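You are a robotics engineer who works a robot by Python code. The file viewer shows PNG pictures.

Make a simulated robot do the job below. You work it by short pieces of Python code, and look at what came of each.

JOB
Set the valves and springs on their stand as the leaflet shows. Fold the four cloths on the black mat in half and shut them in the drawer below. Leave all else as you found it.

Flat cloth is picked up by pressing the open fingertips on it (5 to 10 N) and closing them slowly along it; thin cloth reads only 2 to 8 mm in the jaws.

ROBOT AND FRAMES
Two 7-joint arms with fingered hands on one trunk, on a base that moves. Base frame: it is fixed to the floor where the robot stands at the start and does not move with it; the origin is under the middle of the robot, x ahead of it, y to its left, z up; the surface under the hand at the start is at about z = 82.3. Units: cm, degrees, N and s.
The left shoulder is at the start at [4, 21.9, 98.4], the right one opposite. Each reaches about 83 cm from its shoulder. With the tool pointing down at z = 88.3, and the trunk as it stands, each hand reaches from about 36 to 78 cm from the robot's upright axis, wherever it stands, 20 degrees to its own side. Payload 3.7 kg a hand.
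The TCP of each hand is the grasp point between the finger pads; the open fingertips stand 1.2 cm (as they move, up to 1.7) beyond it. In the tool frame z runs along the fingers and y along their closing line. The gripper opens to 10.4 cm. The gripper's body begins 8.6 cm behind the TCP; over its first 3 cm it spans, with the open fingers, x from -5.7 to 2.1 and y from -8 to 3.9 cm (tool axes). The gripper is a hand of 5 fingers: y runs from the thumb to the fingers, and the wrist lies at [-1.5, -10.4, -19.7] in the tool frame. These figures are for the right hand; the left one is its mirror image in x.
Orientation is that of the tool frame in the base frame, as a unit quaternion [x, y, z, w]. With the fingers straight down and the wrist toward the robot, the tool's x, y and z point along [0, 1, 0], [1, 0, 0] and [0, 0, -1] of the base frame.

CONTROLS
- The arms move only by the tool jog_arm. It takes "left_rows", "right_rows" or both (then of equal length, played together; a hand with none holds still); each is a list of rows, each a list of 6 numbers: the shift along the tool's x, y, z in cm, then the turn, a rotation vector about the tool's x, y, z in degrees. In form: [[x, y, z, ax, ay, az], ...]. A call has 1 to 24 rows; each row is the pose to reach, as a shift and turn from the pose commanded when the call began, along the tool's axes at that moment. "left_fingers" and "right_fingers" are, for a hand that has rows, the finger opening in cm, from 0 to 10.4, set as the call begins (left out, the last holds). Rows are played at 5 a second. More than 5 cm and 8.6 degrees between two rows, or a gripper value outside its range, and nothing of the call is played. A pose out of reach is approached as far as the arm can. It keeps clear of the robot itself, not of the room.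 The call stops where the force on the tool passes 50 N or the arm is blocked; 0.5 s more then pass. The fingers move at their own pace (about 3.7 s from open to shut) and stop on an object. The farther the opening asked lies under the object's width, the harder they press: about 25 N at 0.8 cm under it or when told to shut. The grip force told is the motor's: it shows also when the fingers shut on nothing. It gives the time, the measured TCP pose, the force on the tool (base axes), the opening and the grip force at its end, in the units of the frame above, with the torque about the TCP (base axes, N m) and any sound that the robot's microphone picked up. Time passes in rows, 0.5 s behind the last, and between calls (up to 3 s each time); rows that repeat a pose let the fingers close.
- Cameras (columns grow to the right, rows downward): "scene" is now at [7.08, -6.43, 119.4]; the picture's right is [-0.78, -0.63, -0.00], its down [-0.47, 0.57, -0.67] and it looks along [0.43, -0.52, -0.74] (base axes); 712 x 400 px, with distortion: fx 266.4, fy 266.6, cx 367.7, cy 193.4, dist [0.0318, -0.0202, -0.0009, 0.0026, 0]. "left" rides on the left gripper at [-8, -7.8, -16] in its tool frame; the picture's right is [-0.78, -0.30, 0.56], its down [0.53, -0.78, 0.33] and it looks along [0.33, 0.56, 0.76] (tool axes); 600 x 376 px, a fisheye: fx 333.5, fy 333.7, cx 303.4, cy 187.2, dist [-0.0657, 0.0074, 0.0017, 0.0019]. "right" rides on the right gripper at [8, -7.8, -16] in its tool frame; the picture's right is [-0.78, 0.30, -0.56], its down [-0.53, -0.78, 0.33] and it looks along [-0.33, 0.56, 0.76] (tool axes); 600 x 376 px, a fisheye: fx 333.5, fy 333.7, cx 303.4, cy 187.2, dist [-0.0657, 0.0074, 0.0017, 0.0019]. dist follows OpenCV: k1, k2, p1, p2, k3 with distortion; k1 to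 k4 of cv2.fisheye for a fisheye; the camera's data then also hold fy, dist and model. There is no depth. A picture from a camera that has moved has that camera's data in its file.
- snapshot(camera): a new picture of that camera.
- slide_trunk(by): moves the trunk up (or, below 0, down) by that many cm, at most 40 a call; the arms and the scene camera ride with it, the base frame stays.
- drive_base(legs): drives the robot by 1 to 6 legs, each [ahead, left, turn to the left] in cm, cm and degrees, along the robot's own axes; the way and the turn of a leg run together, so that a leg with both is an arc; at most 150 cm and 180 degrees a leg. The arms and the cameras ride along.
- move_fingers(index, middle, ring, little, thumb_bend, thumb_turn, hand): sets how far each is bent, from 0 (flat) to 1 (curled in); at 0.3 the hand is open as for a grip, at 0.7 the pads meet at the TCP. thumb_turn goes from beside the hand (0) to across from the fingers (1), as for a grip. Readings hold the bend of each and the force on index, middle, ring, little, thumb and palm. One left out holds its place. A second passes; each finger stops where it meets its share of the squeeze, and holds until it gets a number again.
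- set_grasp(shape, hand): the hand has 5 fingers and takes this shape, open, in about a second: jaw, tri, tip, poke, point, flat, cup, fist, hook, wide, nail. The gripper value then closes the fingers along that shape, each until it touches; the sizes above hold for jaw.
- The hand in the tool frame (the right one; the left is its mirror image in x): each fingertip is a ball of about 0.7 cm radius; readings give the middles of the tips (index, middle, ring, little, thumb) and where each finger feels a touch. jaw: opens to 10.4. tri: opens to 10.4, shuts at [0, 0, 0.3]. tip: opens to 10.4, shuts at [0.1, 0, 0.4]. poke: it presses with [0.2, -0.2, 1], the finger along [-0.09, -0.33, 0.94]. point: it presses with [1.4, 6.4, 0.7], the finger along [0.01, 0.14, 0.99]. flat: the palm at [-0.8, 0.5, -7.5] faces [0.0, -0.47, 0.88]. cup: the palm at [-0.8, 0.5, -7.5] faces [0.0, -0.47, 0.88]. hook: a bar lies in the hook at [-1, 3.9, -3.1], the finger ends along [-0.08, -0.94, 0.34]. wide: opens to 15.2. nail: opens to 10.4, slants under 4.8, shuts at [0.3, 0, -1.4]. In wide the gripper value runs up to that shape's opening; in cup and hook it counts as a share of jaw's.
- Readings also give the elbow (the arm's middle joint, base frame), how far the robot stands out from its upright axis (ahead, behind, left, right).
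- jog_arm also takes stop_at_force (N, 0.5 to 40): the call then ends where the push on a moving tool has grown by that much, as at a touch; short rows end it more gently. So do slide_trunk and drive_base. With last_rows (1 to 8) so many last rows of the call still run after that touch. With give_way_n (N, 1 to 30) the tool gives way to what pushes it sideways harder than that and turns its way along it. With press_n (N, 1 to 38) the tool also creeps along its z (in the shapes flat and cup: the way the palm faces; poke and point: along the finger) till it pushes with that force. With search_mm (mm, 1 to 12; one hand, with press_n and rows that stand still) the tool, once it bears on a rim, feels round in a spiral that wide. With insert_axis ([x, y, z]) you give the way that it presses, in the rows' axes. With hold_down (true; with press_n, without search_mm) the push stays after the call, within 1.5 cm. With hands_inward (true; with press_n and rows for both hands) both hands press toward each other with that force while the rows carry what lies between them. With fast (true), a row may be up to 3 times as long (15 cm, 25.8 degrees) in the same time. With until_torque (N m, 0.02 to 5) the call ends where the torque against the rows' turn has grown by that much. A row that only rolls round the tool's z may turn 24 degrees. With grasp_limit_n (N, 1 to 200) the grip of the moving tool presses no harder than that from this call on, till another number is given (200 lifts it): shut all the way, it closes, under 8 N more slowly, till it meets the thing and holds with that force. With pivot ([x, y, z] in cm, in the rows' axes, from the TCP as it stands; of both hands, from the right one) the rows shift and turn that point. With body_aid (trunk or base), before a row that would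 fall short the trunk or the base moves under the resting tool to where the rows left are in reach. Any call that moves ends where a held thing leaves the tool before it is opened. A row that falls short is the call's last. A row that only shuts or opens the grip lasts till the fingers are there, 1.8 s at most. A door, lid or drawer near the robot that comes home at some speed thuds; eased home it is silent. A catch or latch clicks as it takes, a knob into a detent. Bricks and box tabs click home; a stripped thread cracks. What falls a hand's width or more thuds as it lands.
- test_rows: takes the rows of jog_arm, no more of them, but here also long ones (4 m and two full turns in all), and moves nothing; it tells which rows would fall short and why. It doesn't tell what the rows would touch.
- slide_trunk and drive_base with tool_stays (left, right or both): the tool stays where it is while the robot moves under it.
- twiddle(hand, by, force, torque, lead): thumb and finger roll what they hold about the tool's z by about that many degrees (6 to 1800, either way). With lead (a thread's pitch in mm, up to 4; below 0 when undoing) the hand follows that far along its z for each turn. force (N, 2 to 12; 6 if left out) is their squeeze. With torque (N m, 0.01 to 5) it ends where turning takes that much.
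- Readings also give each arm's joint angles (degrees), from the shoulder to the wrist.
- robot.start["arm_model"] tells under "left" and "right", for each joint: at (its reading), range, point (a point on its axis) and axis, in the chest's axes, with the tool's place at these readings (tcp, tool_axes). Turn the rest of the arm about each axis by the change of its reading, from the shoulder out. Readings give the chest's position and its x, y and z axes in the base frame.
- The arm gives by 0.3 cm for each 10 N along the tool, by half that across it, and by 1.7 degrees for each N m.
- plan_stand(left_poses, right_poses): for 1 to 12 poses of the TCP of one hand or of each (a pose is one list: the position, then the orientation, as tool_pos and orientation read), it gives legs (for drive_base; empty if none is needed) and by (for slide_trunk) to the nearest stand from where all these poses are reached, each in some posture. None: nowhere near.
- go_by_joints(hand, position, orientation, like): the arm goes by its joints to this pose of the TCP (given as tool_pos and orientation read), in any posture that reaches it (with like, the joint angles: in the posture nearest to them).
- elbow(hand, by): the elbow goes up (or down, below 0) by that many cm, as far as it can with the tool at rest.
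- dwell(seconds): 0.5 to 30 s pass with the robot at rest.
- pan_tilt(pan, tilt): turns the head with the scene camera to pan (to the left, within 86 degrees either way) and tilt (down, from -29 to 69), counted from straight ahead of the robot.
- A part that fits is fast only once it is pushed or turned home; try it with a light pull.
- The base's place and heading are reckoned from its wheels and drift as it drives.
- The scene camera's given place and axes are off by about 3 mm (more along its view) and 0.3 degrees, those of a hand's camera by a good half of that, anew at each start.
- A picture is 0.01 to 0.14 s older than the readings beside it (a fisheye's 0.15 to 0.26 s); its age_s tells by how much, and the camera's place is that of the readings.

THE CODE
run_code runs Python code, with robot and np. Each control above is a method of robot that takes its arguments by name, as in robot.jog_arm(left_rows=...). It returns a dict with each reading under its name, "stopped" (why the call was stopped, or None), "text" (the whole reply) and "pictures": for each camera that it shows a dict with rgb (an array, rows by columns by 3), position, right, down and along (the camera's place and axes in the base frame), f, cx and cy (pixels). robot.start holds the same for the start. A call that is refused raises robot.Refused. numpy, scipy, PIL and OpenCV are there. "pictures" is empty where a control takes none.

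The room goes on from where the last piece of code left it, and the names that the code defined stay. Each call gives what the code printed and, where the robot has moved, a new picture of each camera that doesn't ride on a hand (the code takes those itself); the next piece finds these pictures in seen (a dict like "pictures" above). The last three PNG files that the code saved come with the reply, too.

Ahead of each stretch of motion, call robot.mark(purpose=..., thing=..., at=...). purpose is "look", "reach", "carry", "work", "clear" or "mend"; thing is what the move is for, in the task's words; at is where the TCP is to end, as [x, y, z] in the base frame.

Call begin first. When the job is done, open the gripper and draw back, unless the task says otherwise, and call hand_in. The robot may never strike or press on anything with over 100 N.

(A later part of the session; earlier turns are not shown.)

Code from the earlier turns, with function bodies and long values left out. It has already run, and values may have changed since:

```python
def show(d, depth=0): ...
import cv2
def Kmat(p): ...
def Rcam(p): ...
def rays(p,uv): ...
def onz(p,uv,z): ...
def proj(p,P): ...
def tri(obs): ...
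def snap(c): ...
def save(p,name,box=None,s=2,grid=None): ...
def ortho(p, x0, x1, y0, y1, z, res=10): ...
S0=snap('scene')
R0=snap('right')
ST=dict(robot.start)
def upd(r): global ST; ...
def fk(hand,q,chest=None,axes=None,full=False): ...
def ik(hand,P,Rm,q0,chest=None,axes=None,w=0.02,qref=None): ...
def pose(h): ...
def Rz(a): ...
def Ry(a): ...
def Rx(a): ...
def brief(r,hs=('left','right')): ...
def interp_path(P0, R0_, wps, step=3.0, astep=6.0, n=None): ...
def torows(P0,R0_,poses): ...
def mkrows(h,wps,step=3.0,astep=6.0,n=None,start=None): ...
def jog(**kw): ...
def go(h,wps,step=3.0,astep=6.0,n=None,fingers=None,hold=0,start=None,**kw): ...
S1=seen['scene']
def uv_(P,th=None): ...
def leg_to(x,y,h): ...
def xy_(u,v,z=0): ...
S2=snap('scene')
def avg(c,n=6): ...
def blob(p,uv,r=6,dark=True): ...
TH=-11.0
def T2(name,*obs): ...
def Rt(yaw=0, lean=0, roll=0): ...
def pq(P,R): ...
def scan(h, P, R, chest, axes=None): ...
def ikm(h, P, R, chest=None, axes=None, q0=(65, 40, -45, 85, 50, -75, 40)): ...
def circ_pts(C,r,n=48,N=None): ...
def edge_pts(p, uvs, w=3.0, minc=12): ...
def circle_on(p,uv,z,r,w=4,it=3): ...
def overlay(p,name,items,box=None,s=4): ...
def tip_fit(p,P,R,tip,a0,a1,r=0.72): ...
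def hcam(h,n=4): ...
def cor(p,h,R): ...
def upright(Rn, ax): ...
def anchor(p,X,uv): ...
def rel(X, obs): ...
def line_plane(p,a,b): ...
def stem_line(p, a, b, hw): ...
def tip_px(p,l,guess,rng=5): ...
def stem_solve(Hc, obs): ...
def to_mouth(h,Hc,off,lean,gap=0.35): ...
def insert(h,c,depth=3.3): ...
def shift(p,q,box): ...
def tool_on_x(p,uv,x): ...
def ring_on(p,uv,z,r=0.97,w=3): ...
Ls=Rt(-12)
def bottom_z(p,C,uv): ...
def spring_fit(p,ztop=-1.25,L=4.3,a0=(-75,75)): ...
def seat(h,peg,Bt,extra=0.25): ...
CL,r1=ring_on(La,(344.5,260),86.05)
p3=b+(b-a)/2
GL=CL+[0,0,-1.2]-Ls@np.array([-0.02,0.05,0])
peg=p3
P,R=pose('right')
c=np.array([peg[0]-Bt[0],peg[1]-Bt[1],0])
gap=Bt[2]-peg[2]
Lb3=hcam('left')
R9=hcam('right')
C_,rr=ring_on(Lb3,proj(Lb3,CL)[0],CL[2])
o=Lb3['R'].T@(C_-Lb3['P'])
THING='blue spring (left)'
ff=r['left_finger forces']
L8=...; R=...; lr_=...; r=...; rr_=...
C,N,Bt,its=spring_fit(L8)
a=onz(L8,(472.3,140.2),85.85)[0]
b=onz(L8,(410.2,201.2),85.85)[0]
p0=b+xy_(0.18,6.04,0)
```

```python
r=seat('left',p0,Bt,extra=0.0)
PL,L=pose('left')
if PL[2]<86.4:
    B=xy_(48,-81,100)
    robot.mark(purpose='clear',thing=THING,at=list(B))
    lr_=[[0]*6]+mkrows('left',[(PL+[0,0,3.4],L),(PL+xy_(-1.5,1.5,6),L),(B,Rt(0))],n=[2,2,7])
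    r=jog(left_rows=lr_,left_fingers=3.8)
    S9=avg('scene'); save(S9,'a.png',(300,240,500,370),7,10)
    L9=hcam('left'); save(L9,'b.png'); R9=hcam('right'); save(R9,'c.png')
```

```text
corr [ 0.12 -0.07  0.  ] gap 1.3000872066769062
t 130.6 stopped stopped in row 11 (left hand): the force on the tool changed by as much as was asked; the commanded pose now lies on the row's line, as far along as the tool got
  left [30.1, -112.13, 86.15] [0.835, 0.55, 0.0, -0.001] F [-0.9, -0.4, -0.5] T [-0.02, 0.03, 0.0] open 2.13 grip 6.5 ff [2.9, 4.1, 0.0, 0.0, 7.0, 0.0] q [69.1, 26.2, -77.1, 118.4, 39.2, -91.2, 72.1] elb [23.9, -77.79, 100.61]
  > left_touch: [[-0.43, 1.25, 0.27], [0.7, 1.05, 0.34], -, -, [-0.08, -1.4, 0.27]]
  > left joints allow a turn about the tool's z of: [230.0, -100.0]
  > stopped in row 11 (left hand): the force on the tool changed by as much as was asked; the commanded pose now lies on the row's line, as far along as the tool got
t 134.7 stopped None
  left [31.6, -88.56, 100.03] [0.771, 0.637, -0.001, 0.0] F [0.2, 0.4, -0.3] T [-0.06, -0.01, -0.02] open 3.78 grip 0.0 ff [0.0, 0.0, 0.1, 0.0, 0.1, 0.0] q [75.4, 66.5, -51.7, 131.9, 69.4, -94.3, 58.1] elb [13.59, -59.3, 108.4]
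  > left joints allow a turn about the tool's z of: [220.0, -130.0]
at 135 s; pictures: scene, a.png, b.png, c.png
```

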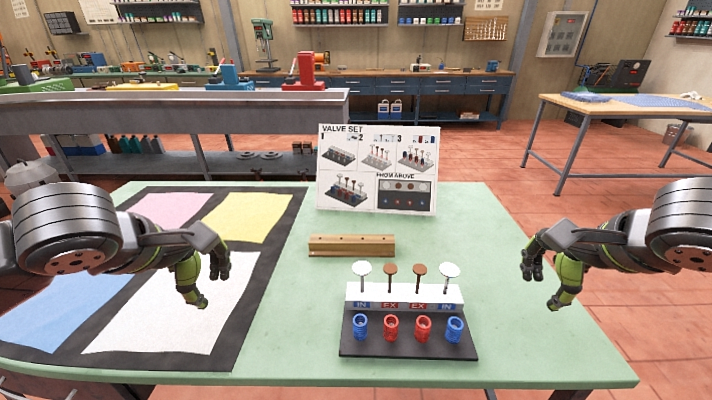

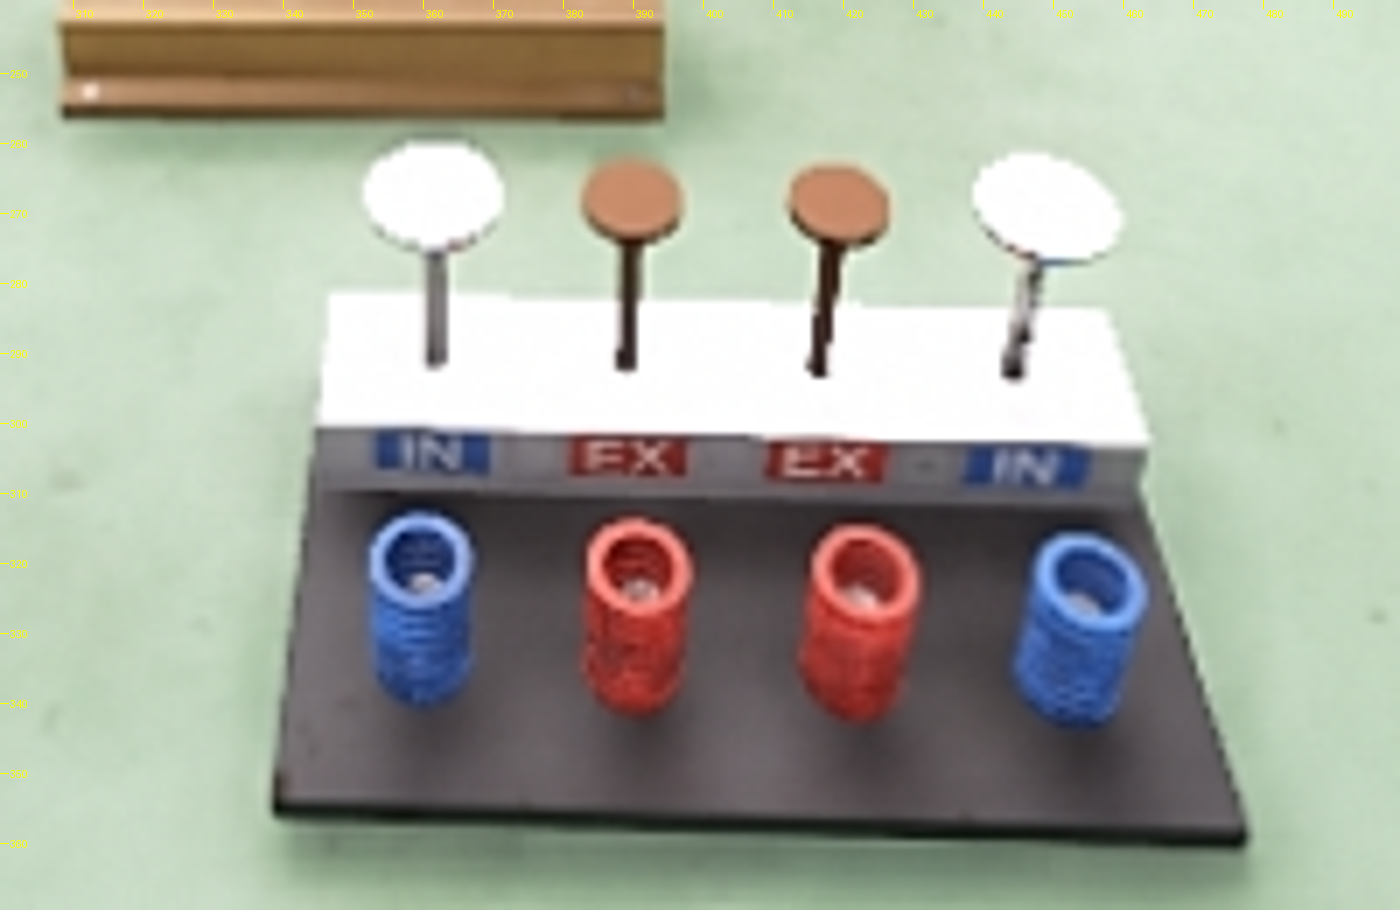

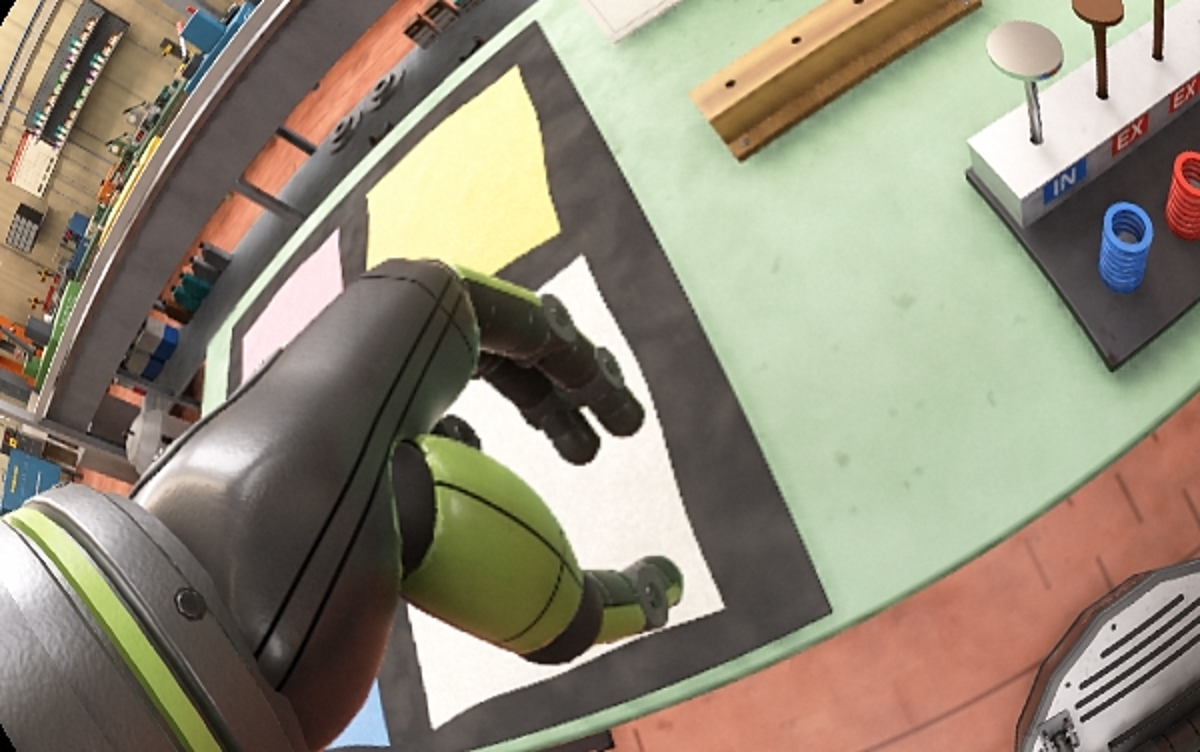

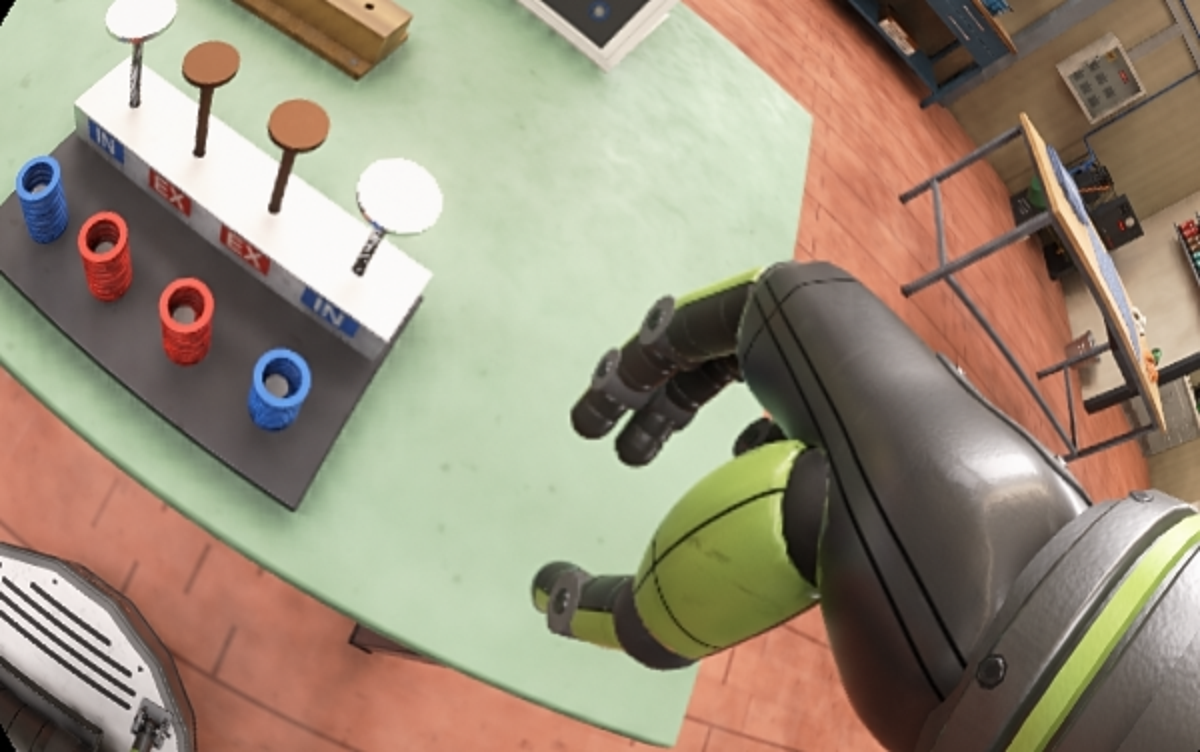

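```python
for k,(s,rr_,r0) in enumerate([((361.4,267.3),(70.5,8),2.03),((389.7,267.8),(105,32),1.56),((419.3,268.5),(149,62),1.56),((449.2,269),(199.5,97.5),2.03)]):
    Cs,rs,_=circle_on(S9,s,92.8,r0,2); Cr,rr,_=circle_on(R9,rr_,93.5,r0,3); print(k,uv_(Cs),round(rs,2),uv_(Cr),round(rr,2))
def ortho_t(p,u0,u1,v0,v1,z,res=10,th=None,grid=10):
    us=np.arange(u1,u0,-1/res); vs=np.arange(v1,v0,-1/res)
    U,V=np.meshgrid(us,vs,indexing='ij')
    P=np.c_[U.ravel(),V.ravel(),np.full(U.size,z)]@Rz(TH if th is None else th).T
    uv=proj(p,P).astype(np.float32)
    im=cv2.remap(p['rgb'],uv[:,0].reshape(U.shape),uv[:,1].reshape(U.shape),cv2.INTER_CUBIC)
    if grid:
        for u in np.arange(np.ceil(u0/grid)*grid,u1,grid):
            y=int((u1-u)*res); cv2.putText(im,'%d'%u,(2,y-2),0,0.4,(255,0,0),1)
            for v in np.arange(np.ceil(v0/grid)*grid,v1,grid):
                x=int((v1-v)*res); cv2.drawMarker(im,(x,y),(255,0,0),cv2.MARKER_CROSS,7,1)
        for v in np.arange(np.ceil(v0/grid)*grid,v1,grid):
            cv2.putText(im,'%d'%v,(int((v1-v)*res)+2,12),0,0.4,(255,0,0),1)
    return im
save(ortho_t(S1,25,125,-100,0,82.3,8,th=-12.2),'a.png',s=1)
save(ortho_t(S2,25,125,-160,0,82.3,8),'b.png',s=1)
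for k,X in {'hl':[37.33,-33.62,71.08],'hr':[33.01,-53.29,71.28]}.items(): print(k,uv_(X,-12.2))
save(S0,'c.png',(230,100,450,250),6,10)
```

```text
0 [  58.99 -104.59   92.8 ] 2.08 [  59.73 -104.26   93.5 ] 2.03
1 [  58.74 -110.58   92.8 ] 1.55 [  59.52 -110.25   93.5 ] 1.54
2 [  58.46 -116.71   92.8 ] 1.61 [  59.29 -116.43   93.5 ] 1.6
3 [  58.52 -122.88   92.8 ] 2.09 [  59.23 -122.5    93.5 ] 2.07
hl [ 43.59 -24.97  71.08]
hr [ 43.53 -45.11  71.28]
at 135 s; pictures: a.png, b.png, c.png
```

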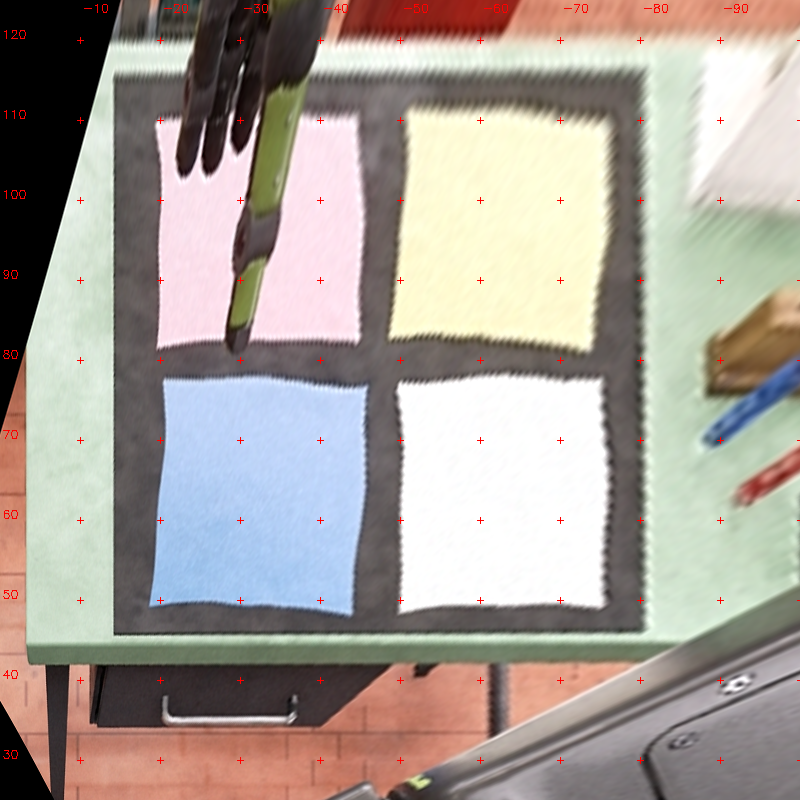

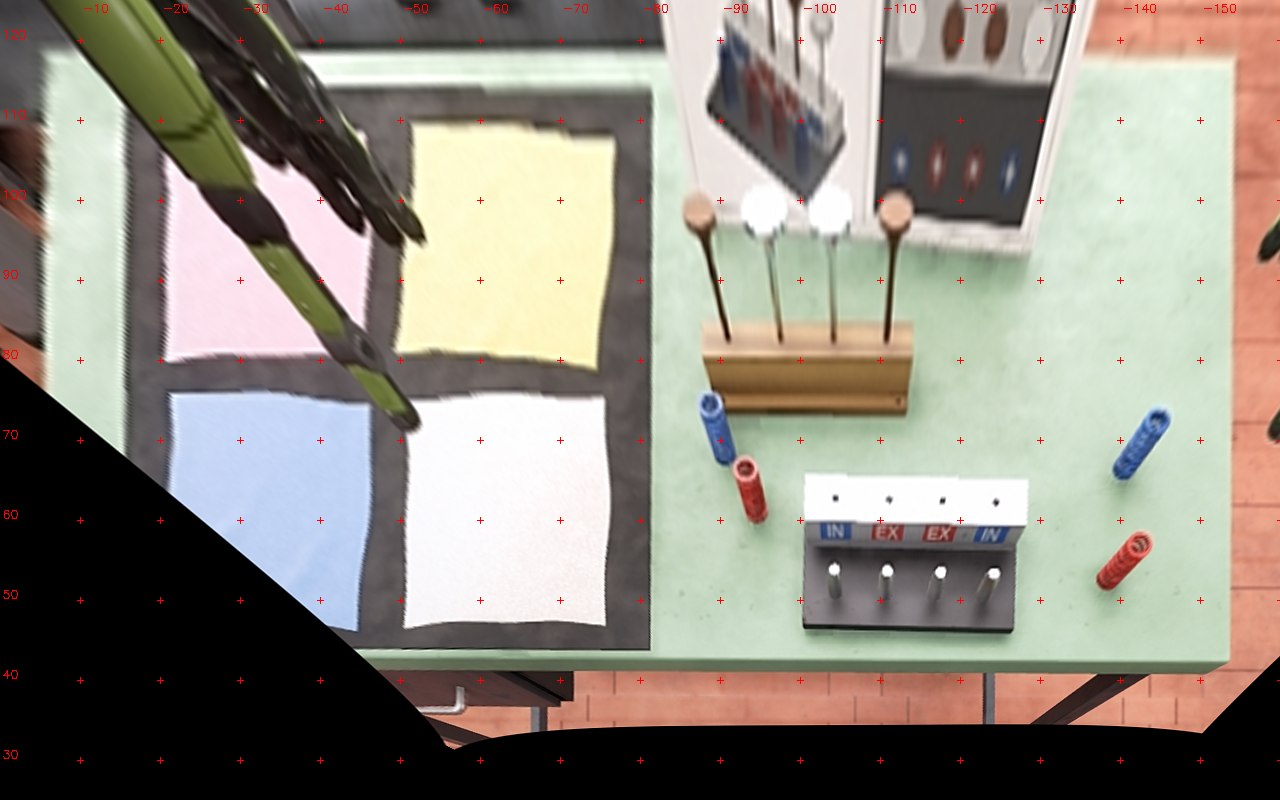

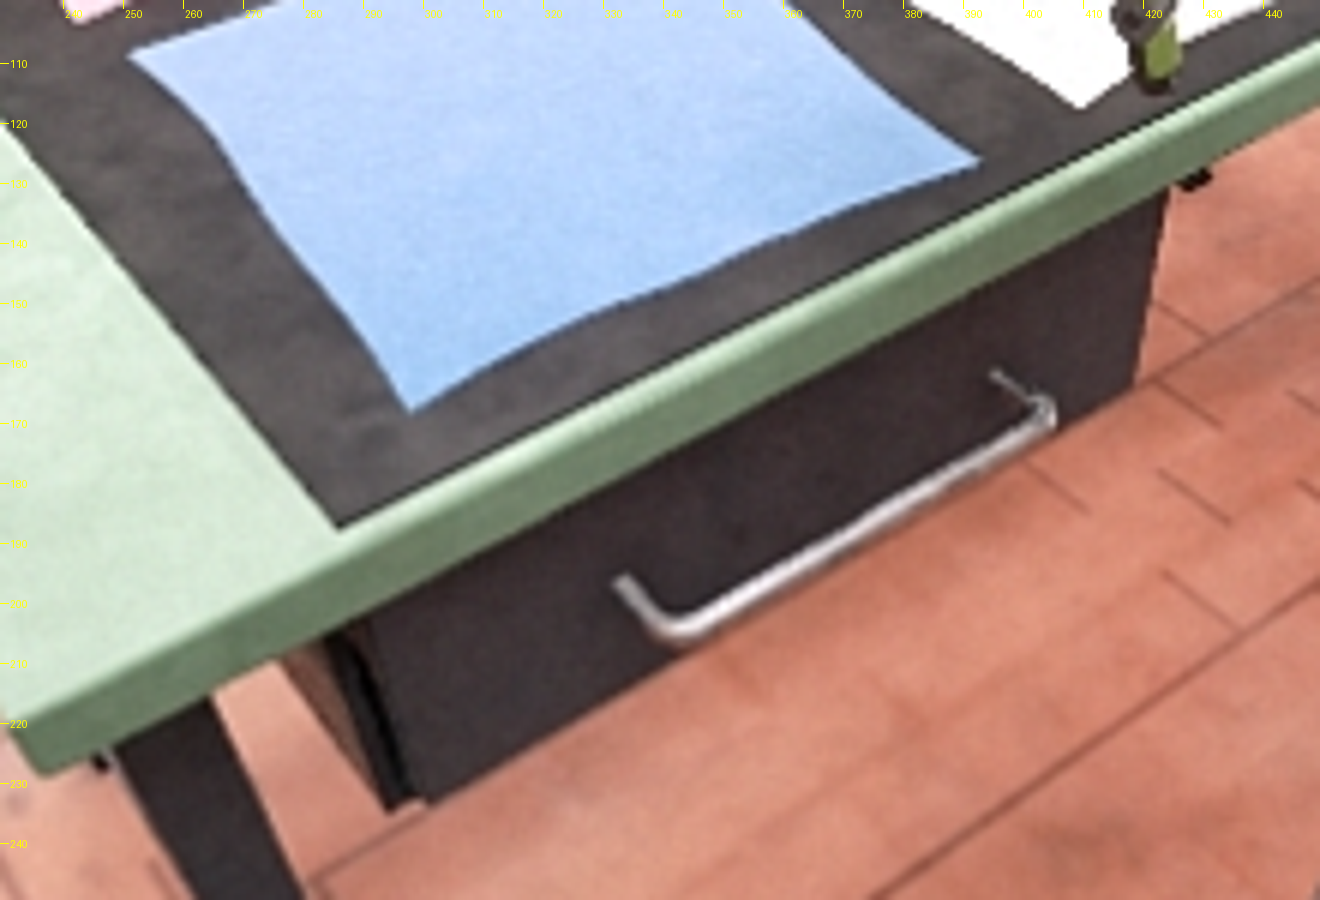

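```python
def onu(p,uv,u,th):
    d=rays(p,uv); o=np.array(p['position']); n=Rz(th)[:,0]
    return o+d*((u-o@n)/(d@n))[:,None]
for a,b in [((332.5,195.5),(107.5,164)),((395.5,161.5),(235.5,288))]:
    X,e=tri([(S0,a),(R0,b)]); print('foot',uv_(X,-12.2),e)
X,e=tri([(S0,(300.5,233.5)),(S1,(203,323))]); print('corner',uv_(X,-12.2),e)
for u in(47.5,48.5):
    print(u,uv_(onu(S0,[(300.5,233.5),(418.5,164),(332.5,195.5),(395.5,161.5)],u,-12.2),-12.2))
print('table edge',uv_(onu(S0,[(236,222),(237.5,228.5)],44.2,-12.2),-12.2))
print('leg',uv_(onz(S0,[(311,333),(506,178)],0),-12.2),'pan',uv_(onz(S0,[(117,254),(165,255),(168,197),(157,192),(0,262)],0),-12.2))
print('base',uv_(onz(R9,[(95,350),(70,305),(30,277)],25))-uv_([*ST['robot x, y, heading'][:2],0]))
save(R0,'a.png',(30,60,300,340),4,10)
```

```text
foot [ 46.97 -24.72  71.98] [array([-0.4, -0.2]), array([-0.2,  0.9])]
foot [ 47.09 -45.43  71.32] [array([-0.1, -0. ]), array([0. , 0.2])]
corner [ 37.62 -12.31  78.05] [array([0. , 0.5]), array([-0.2, -0.5])]
47.5 [[ 47.5  -14.87  64.32]
 [ 47.5  -56.25  64.17]
 [ 47.5  -25.09  71.19]
 [ 47.5  -45.89  70.79]]
48.5 [[ 48.5  -15.12  62.91]
 [ 48.5  -57.57  62.76]
 [ 48.5  -25.6   69.96]
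 [ 48.5  -46.94  69.55]]
table edge [[44.2  -4.11 81.75]
 [44.2  -3.77 80.1 ]]
leg [[  47.66   -6.3     0.  ]
 [  49.11 -149.2     0.  ]] pan [[139.87  51.09   0.  ]
 [124.21  32.29   0.  ]
 [165.58  22.18   0.  ]
 [174.15  26.44   0.  ]
 [172.96 102.04   0.  ]]
base [[ 20.27 -19.68  25.  ]
 [ 27.76  -8.66  25.  ]
 [ 27.45   5.13  25.  ]]
at 135 s; pictures: a.png
```

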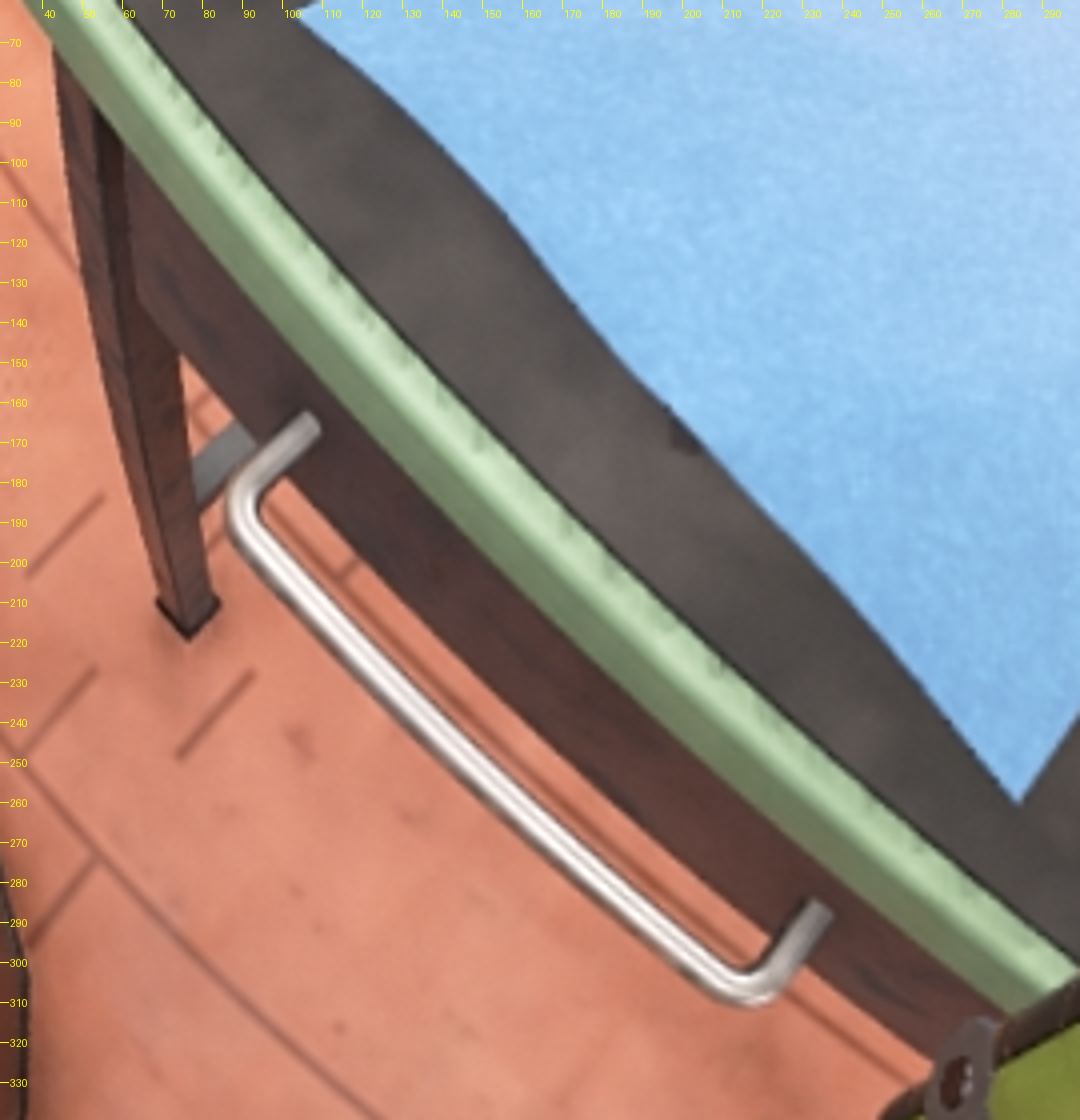

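```python
base0=np.array([*ST['robot x, y, heading'][:2],0]); ch0=np.array(ST['chest position'])
def rb(a,l,z): return base0+xy_(a,l,z)   # ahead, left, z from the robot's axis
for ahead in (63.5,48,33.5,30):
    for lean,yaw in ((45,0),(45,-15),(35,-15)):
        q,e,m=ikm('left',rb(ahead,10,71.4),Rt(yaw,lean),q0=(30,30,-40,90,30,-40,20)); pts=fk('left',q,full=True)[2]
        print(ahead,lean,yaw,np.round(q),round(e,2),round(m),'elbow',uv_(pts[3]-base0),'wrist',uv_(pts[5]-base0))
def test2(PL,RL,PR,RR):
    return robot.test_rows(left_rows=mkrows('left',[(PL,RL)],n=[1]),right_rows=mkrows('right',[(PR,RR)],n=[1]))['text'].split('\n')[0:2]
for sp,yw in [(10.5,0),(10.5,10),(10.5,15),(9.5,15),(9.5,20),(9,25),(8,30)]:
    print(sp,yw,[t[:230] for t in test2(rb(62,sp,100),Rt(-yw),rb(62,-sp,100),Rt(yw)) if 'fingertips' not in t])
```

```text
63.5 45 0 [ 28.  16. -52.  74. -56. -41.  93.] 0.0 39 elbow [19.82 29.6  83.87] wrist [42.16 11.5  77.96]
63.5 45 -15 [ 22.  16. -37.  74. -55. -14.  83.] 0.0 39 elbow [17.5  30.15 82.8 ] wrist [43.27 16.97 77.96]
63.5 35 -15 [ 32.  23. -51.  78. -21. -26.  64.] 0.0 46 elbow [21.03 33.4  85.95] wrist [44.68 16.59 81.57]
48 45 0 [  3.  23. -48. 103. -64. -50.  86.] 0.0 41 elbow [ 7.23 33.29 80.96] wrist [26.66 11.5  77.96]
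48 45 -15 [ -1.  27. -40. 104. -60. -27.  83.] 0.0 40 elbow [ 5.56 35.75 81.86] wrist [27.77 16.97 77.96]
48 35 -15 [  7.  32. -46. 109. -33. -37.  64.] 0.0 35 elbow [ 8.97 37.8  83.26] wrist [29.18 16.59 81.57]
33.5 45 0 [-13.  31. -58. 117. -81. -62.  93.] 0.0 27 elbow [-1.16 37.15 83.07] wrist [12.16 11.5  77.96]
33.5 45 -15 [ -8.  43. -62. 119. -78. -51. 100.] 0.0 25 elbow [ 1.91 42.7  86.34] wrist [13.27 16.97 77.96]
33.5 35 -15 [ -8.  43. -58. 126. -57. -50.  82.] 0.0 18 elbow [ 2.08 42.67 86.29] wrist [14.68 16.59 81.57]
30 45 0 [-16.  33. -62. 118. -85. -66.  95.] 0.0 26 elbow [-2.61 37.95 83.85] wrist [ 8.66 11.5  77.96]
30 45 -15 [-10.  45. -67. 121. -83. -56. 102.] 0.0 23 elbow [ 0.96 43.44 87.08] wrist [ 9.77 16.97 77.96]
30 35 -15 [-10.  45. -63. 128. -64. -54.  86.] 0.0 16 elbow [ 0.95 43.52 87.16] wrist [11.18 16.59 81.57]
10.5 0 ['every row is in reach']
10.5 10 ['every row is in reach']
10.5 15 ['every row is in reach']
9.5 15 ['every row is in reach']
9.5 20 ['every row is in reach']
9 25 ['every row is in reach']
8 30 ['every row is in reach']
at 135 s; pictures: scene
```

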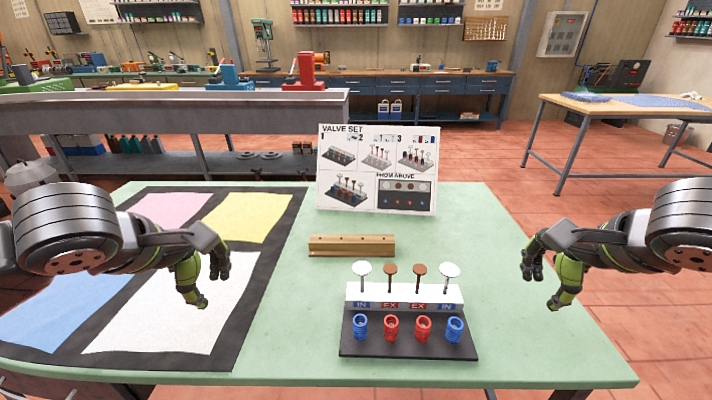

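```python
for sp,yw in [(2,0),(7,0),(8.5,0)]:
    print(sp,yw,[t[:300] for t in test2(rb(62,sp,100),Rt(-yw),rb(62,-sp,100),Rt(yw)) if 'fingertips' not in t])
robot.mark(purpose='look',thing='floor before the drawer',at=list(pose('left')[0]))
r=upd(robot.pan_tilt(pan=86,tilt=45))
Sx=snap('scene'); save(ortho_t(Sx,-130,70,-130,90,0,4,grid=20),'a.png',s=1)
```

```text
2 0 ['left hand would fall short: row 1 (row 1: the arm would meet the other arm; short by 0.7 cm and 0.0 degrees; another posture of the arm reaches the last pose; with body_aid the robot looks for a place from which the rows are in reach)']
7 0 ['every row is in reach']
8.5 0 ['every row is in reach']
at 137 s; pictures: scene, a.png
```

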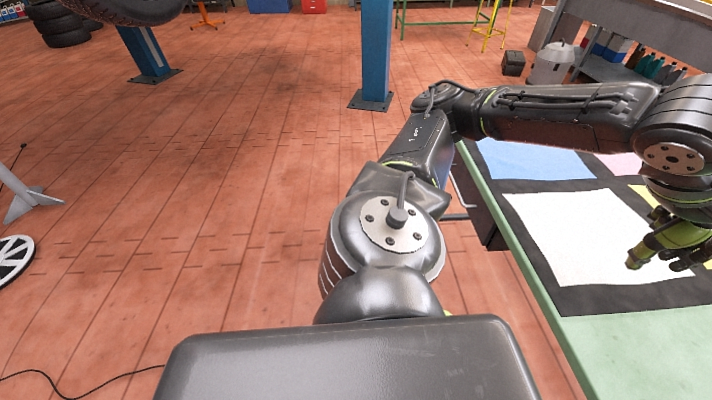

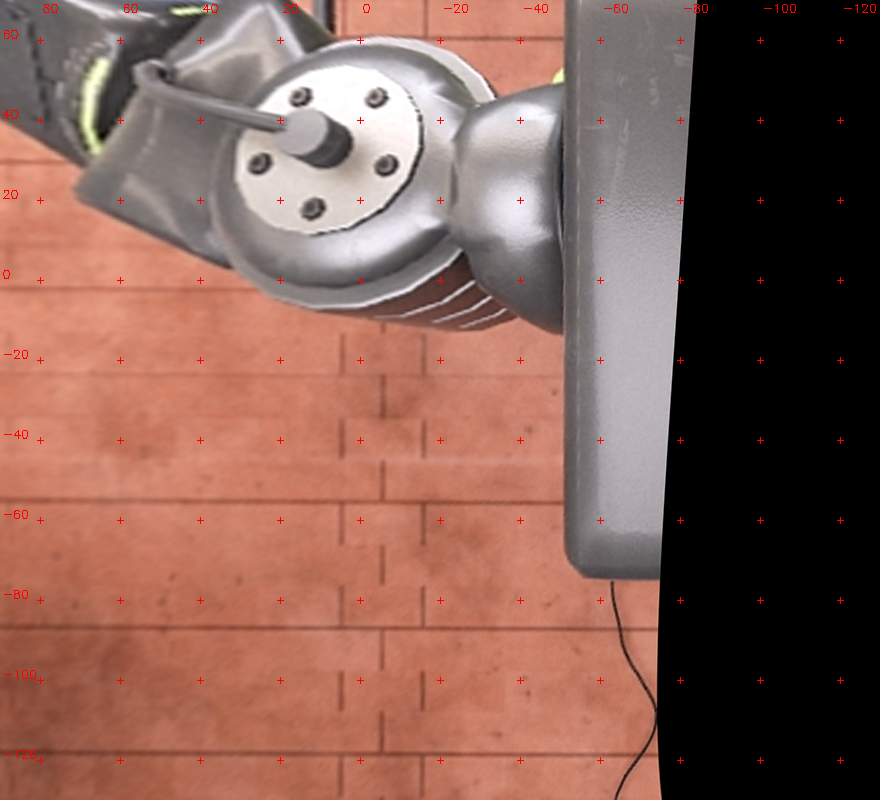

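```python
T=xy_(-21.5,-45); lg=leg_to(T[0],T[1],-11.4); print(lg)
robot.mark(purpose='reach',thing='drawer handle',at=list(xy_(20,-20,100)))
r=upd(robot.drive_base(legs=[lg])); brief(r); print(r['robot x, y, heading'],r['stands out'])
r=upd(robot.pan_tilt(pan=0,tilt=45))
S10=avg('scene'); L10=hcam('left'); R10=hcam('right')
save(S10,'a.png',(200,80,480,300),5,10); save(L10,'b.png'); save(ortho_t(S10,25,125,-100,10,82.2,8),'c.png',s=1)
```

```text
[-28.14, 61.18, -0.4]
t 140.6 stopped None
  left [15.76, -23.37, 100.06] [0.771, 0.637, -0.001, -0.001] F [0.1, 0.2, -0.1] T [-0.02, 0.0, -0.01] open 3.78 grip 0.1 ff [0.0, 0.1, 0.0, 0.0, 0.1, 0.1] q [75.4, 66.4, -51.7, 131.9, 69.4, -94.3, 58.1] elb [-2.3, 5.99, 108.4]
  right [5.81, -74.35, 100.97] [0.773, 0.634, 0.002, -0.002] F [0.0, -0.1, -0.1] T [0.02, 0.0, 0.0] open 3.78 grip 0.0 ff [0.0, 0.0, 0.0, 0.0, 0.0, 0.1] q [98.7, 73.5, -76.5, 130.8, 75.0, -84.8, 57.5] elb [-24.8, -93.58, 112.89]
[-29.53, -39.9, -11.1] [48.0, 38.0, 58.0, 59.0]
at 143 s; pictures: scene, a.png, b.png, c.png
```

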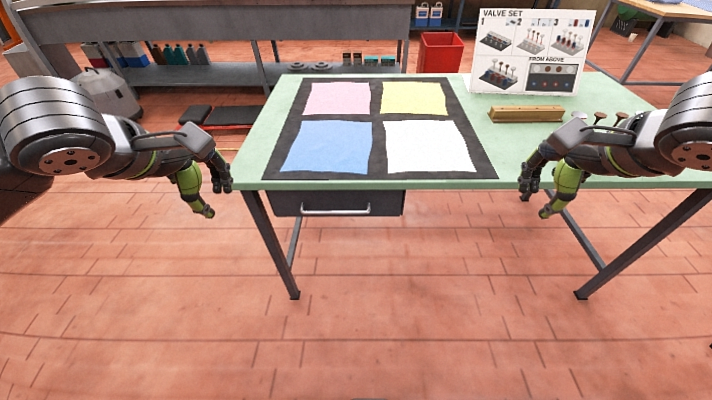

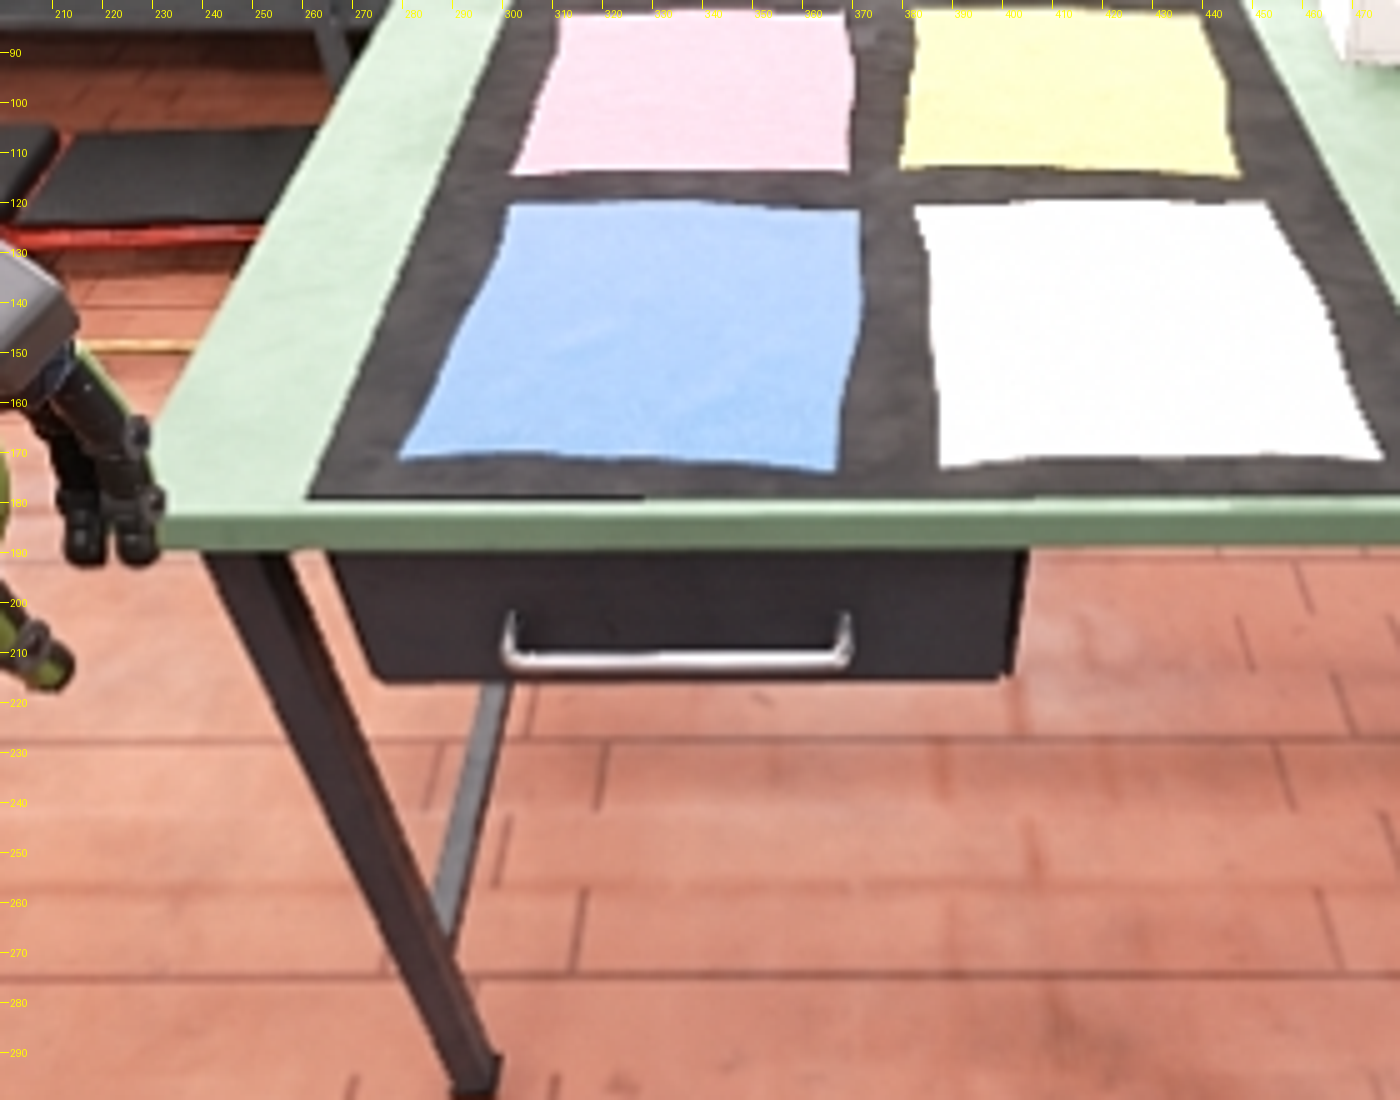

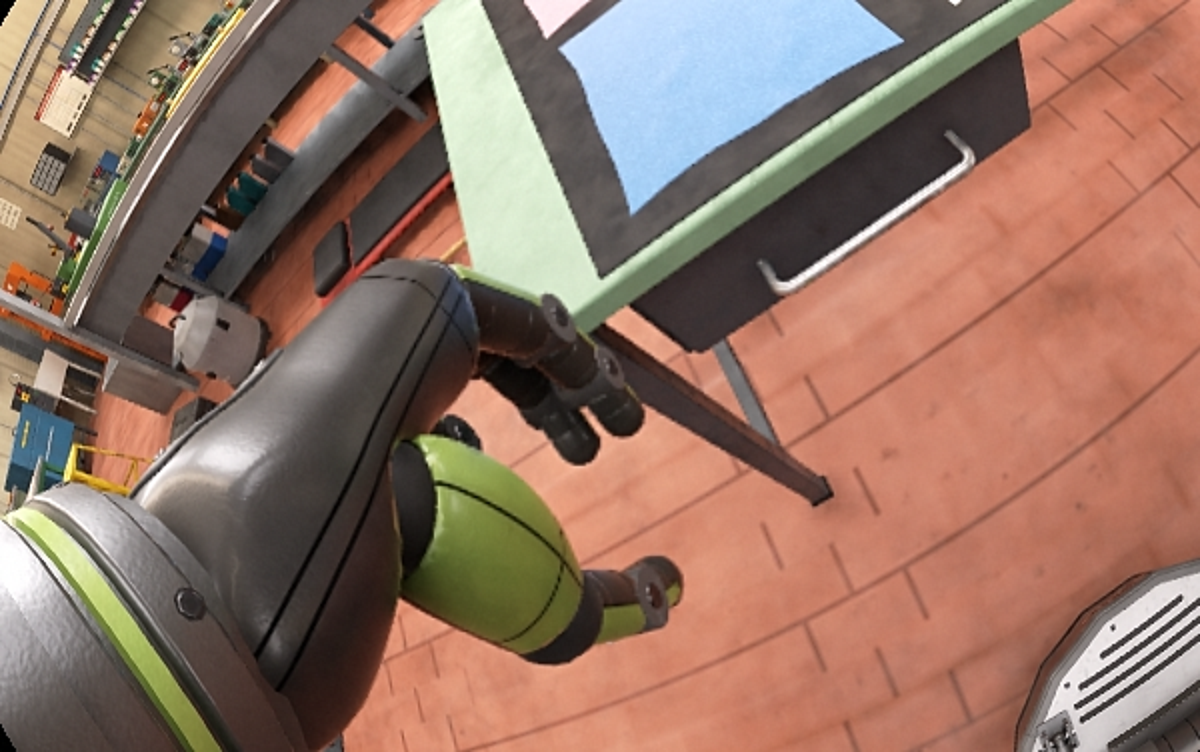

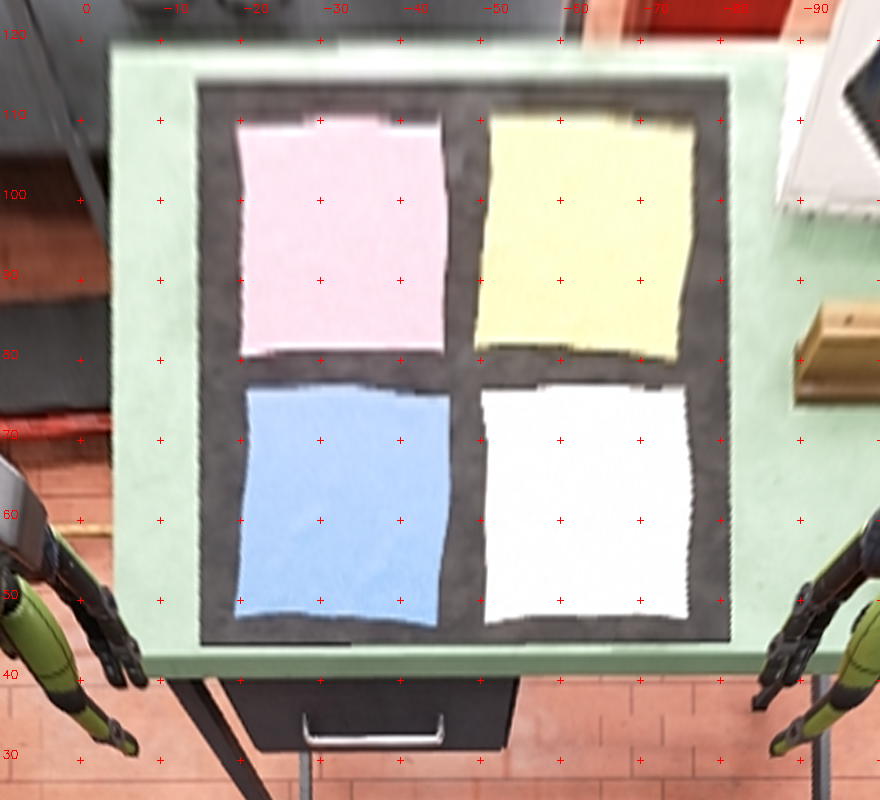

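```python
save(R10,'a.png',(0,0,330,260),4,10); save(L10,'b.png',(280,0,560,200),5,10)
T2('foot l',(S10,(302,203)),(L10,(380.5,131.5)))
T2('foot r',(S10,(368.6,203)),(L10,(474.5,66.5)))
T2('bend l',(S10,(303,211.3)),(L10,(390.5,144.5)))
T2('bend r',(S10,(367.5,211)),(L10,(483.5,80)))
T2('mat nl',(S10,(260.6,179)),(L10,(300,139)))
T2('blue nl',(S10,(279,171.3)),(L10,(315.3,107.5)))
T2('blue nr',(S10,(366.7,173.8)),(L10,(452,20)))
T2('front bl',(S10,(274.5,216)),(L10,(345,176)))
```

```text
foot l [ 38.39 -32.89  73.  ] [ 43.96 -24.96  73.  ] [array([-0.,  0.]), array([ 0. , -0.1])]
foot r [ 35.55 -52.86  71.83] [ 44.99 -45.11  71.83] [array([-0.1,  0.2]), array([-0.1, -0.4])]
bend l [ 36.68 -32.75  71.01] [ 42.26 -25.14  71.01] [array([-0.2,  0.3]), array([ 0. , -0.7])]
bend r [ 32.89 -51.98  71.22] [ 42.21 -44.75  71.22] [array([-0.1,  0.3]), array([-0.1, -0.6])]
mat nl [ 39.2  -23.65  83.56] [ 43.   -15.74  83.56] [array([-0. ,  0.1]), array([ 0. , -0.1])]
blue nl [ 42.52 -28.18  82.76] [ 47.12 -19.55  82.76] [array([-0.1,  0.2]), array([-0.1, -0.4])]
blue nr [ 37.38 -52.64  82.1 ] [ 46.73 -44.54  82.1 ] [array([-0.1,  0.4]), array([-0.3, -0.8])]
front bl [ 43.01 -22.52  64.03] [ 46.52 -13.9   64.03] [array([ 0.3, -0.3]), array([-0.1,  0.6])]
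at 143 s; pictures: a.png, b.png
```

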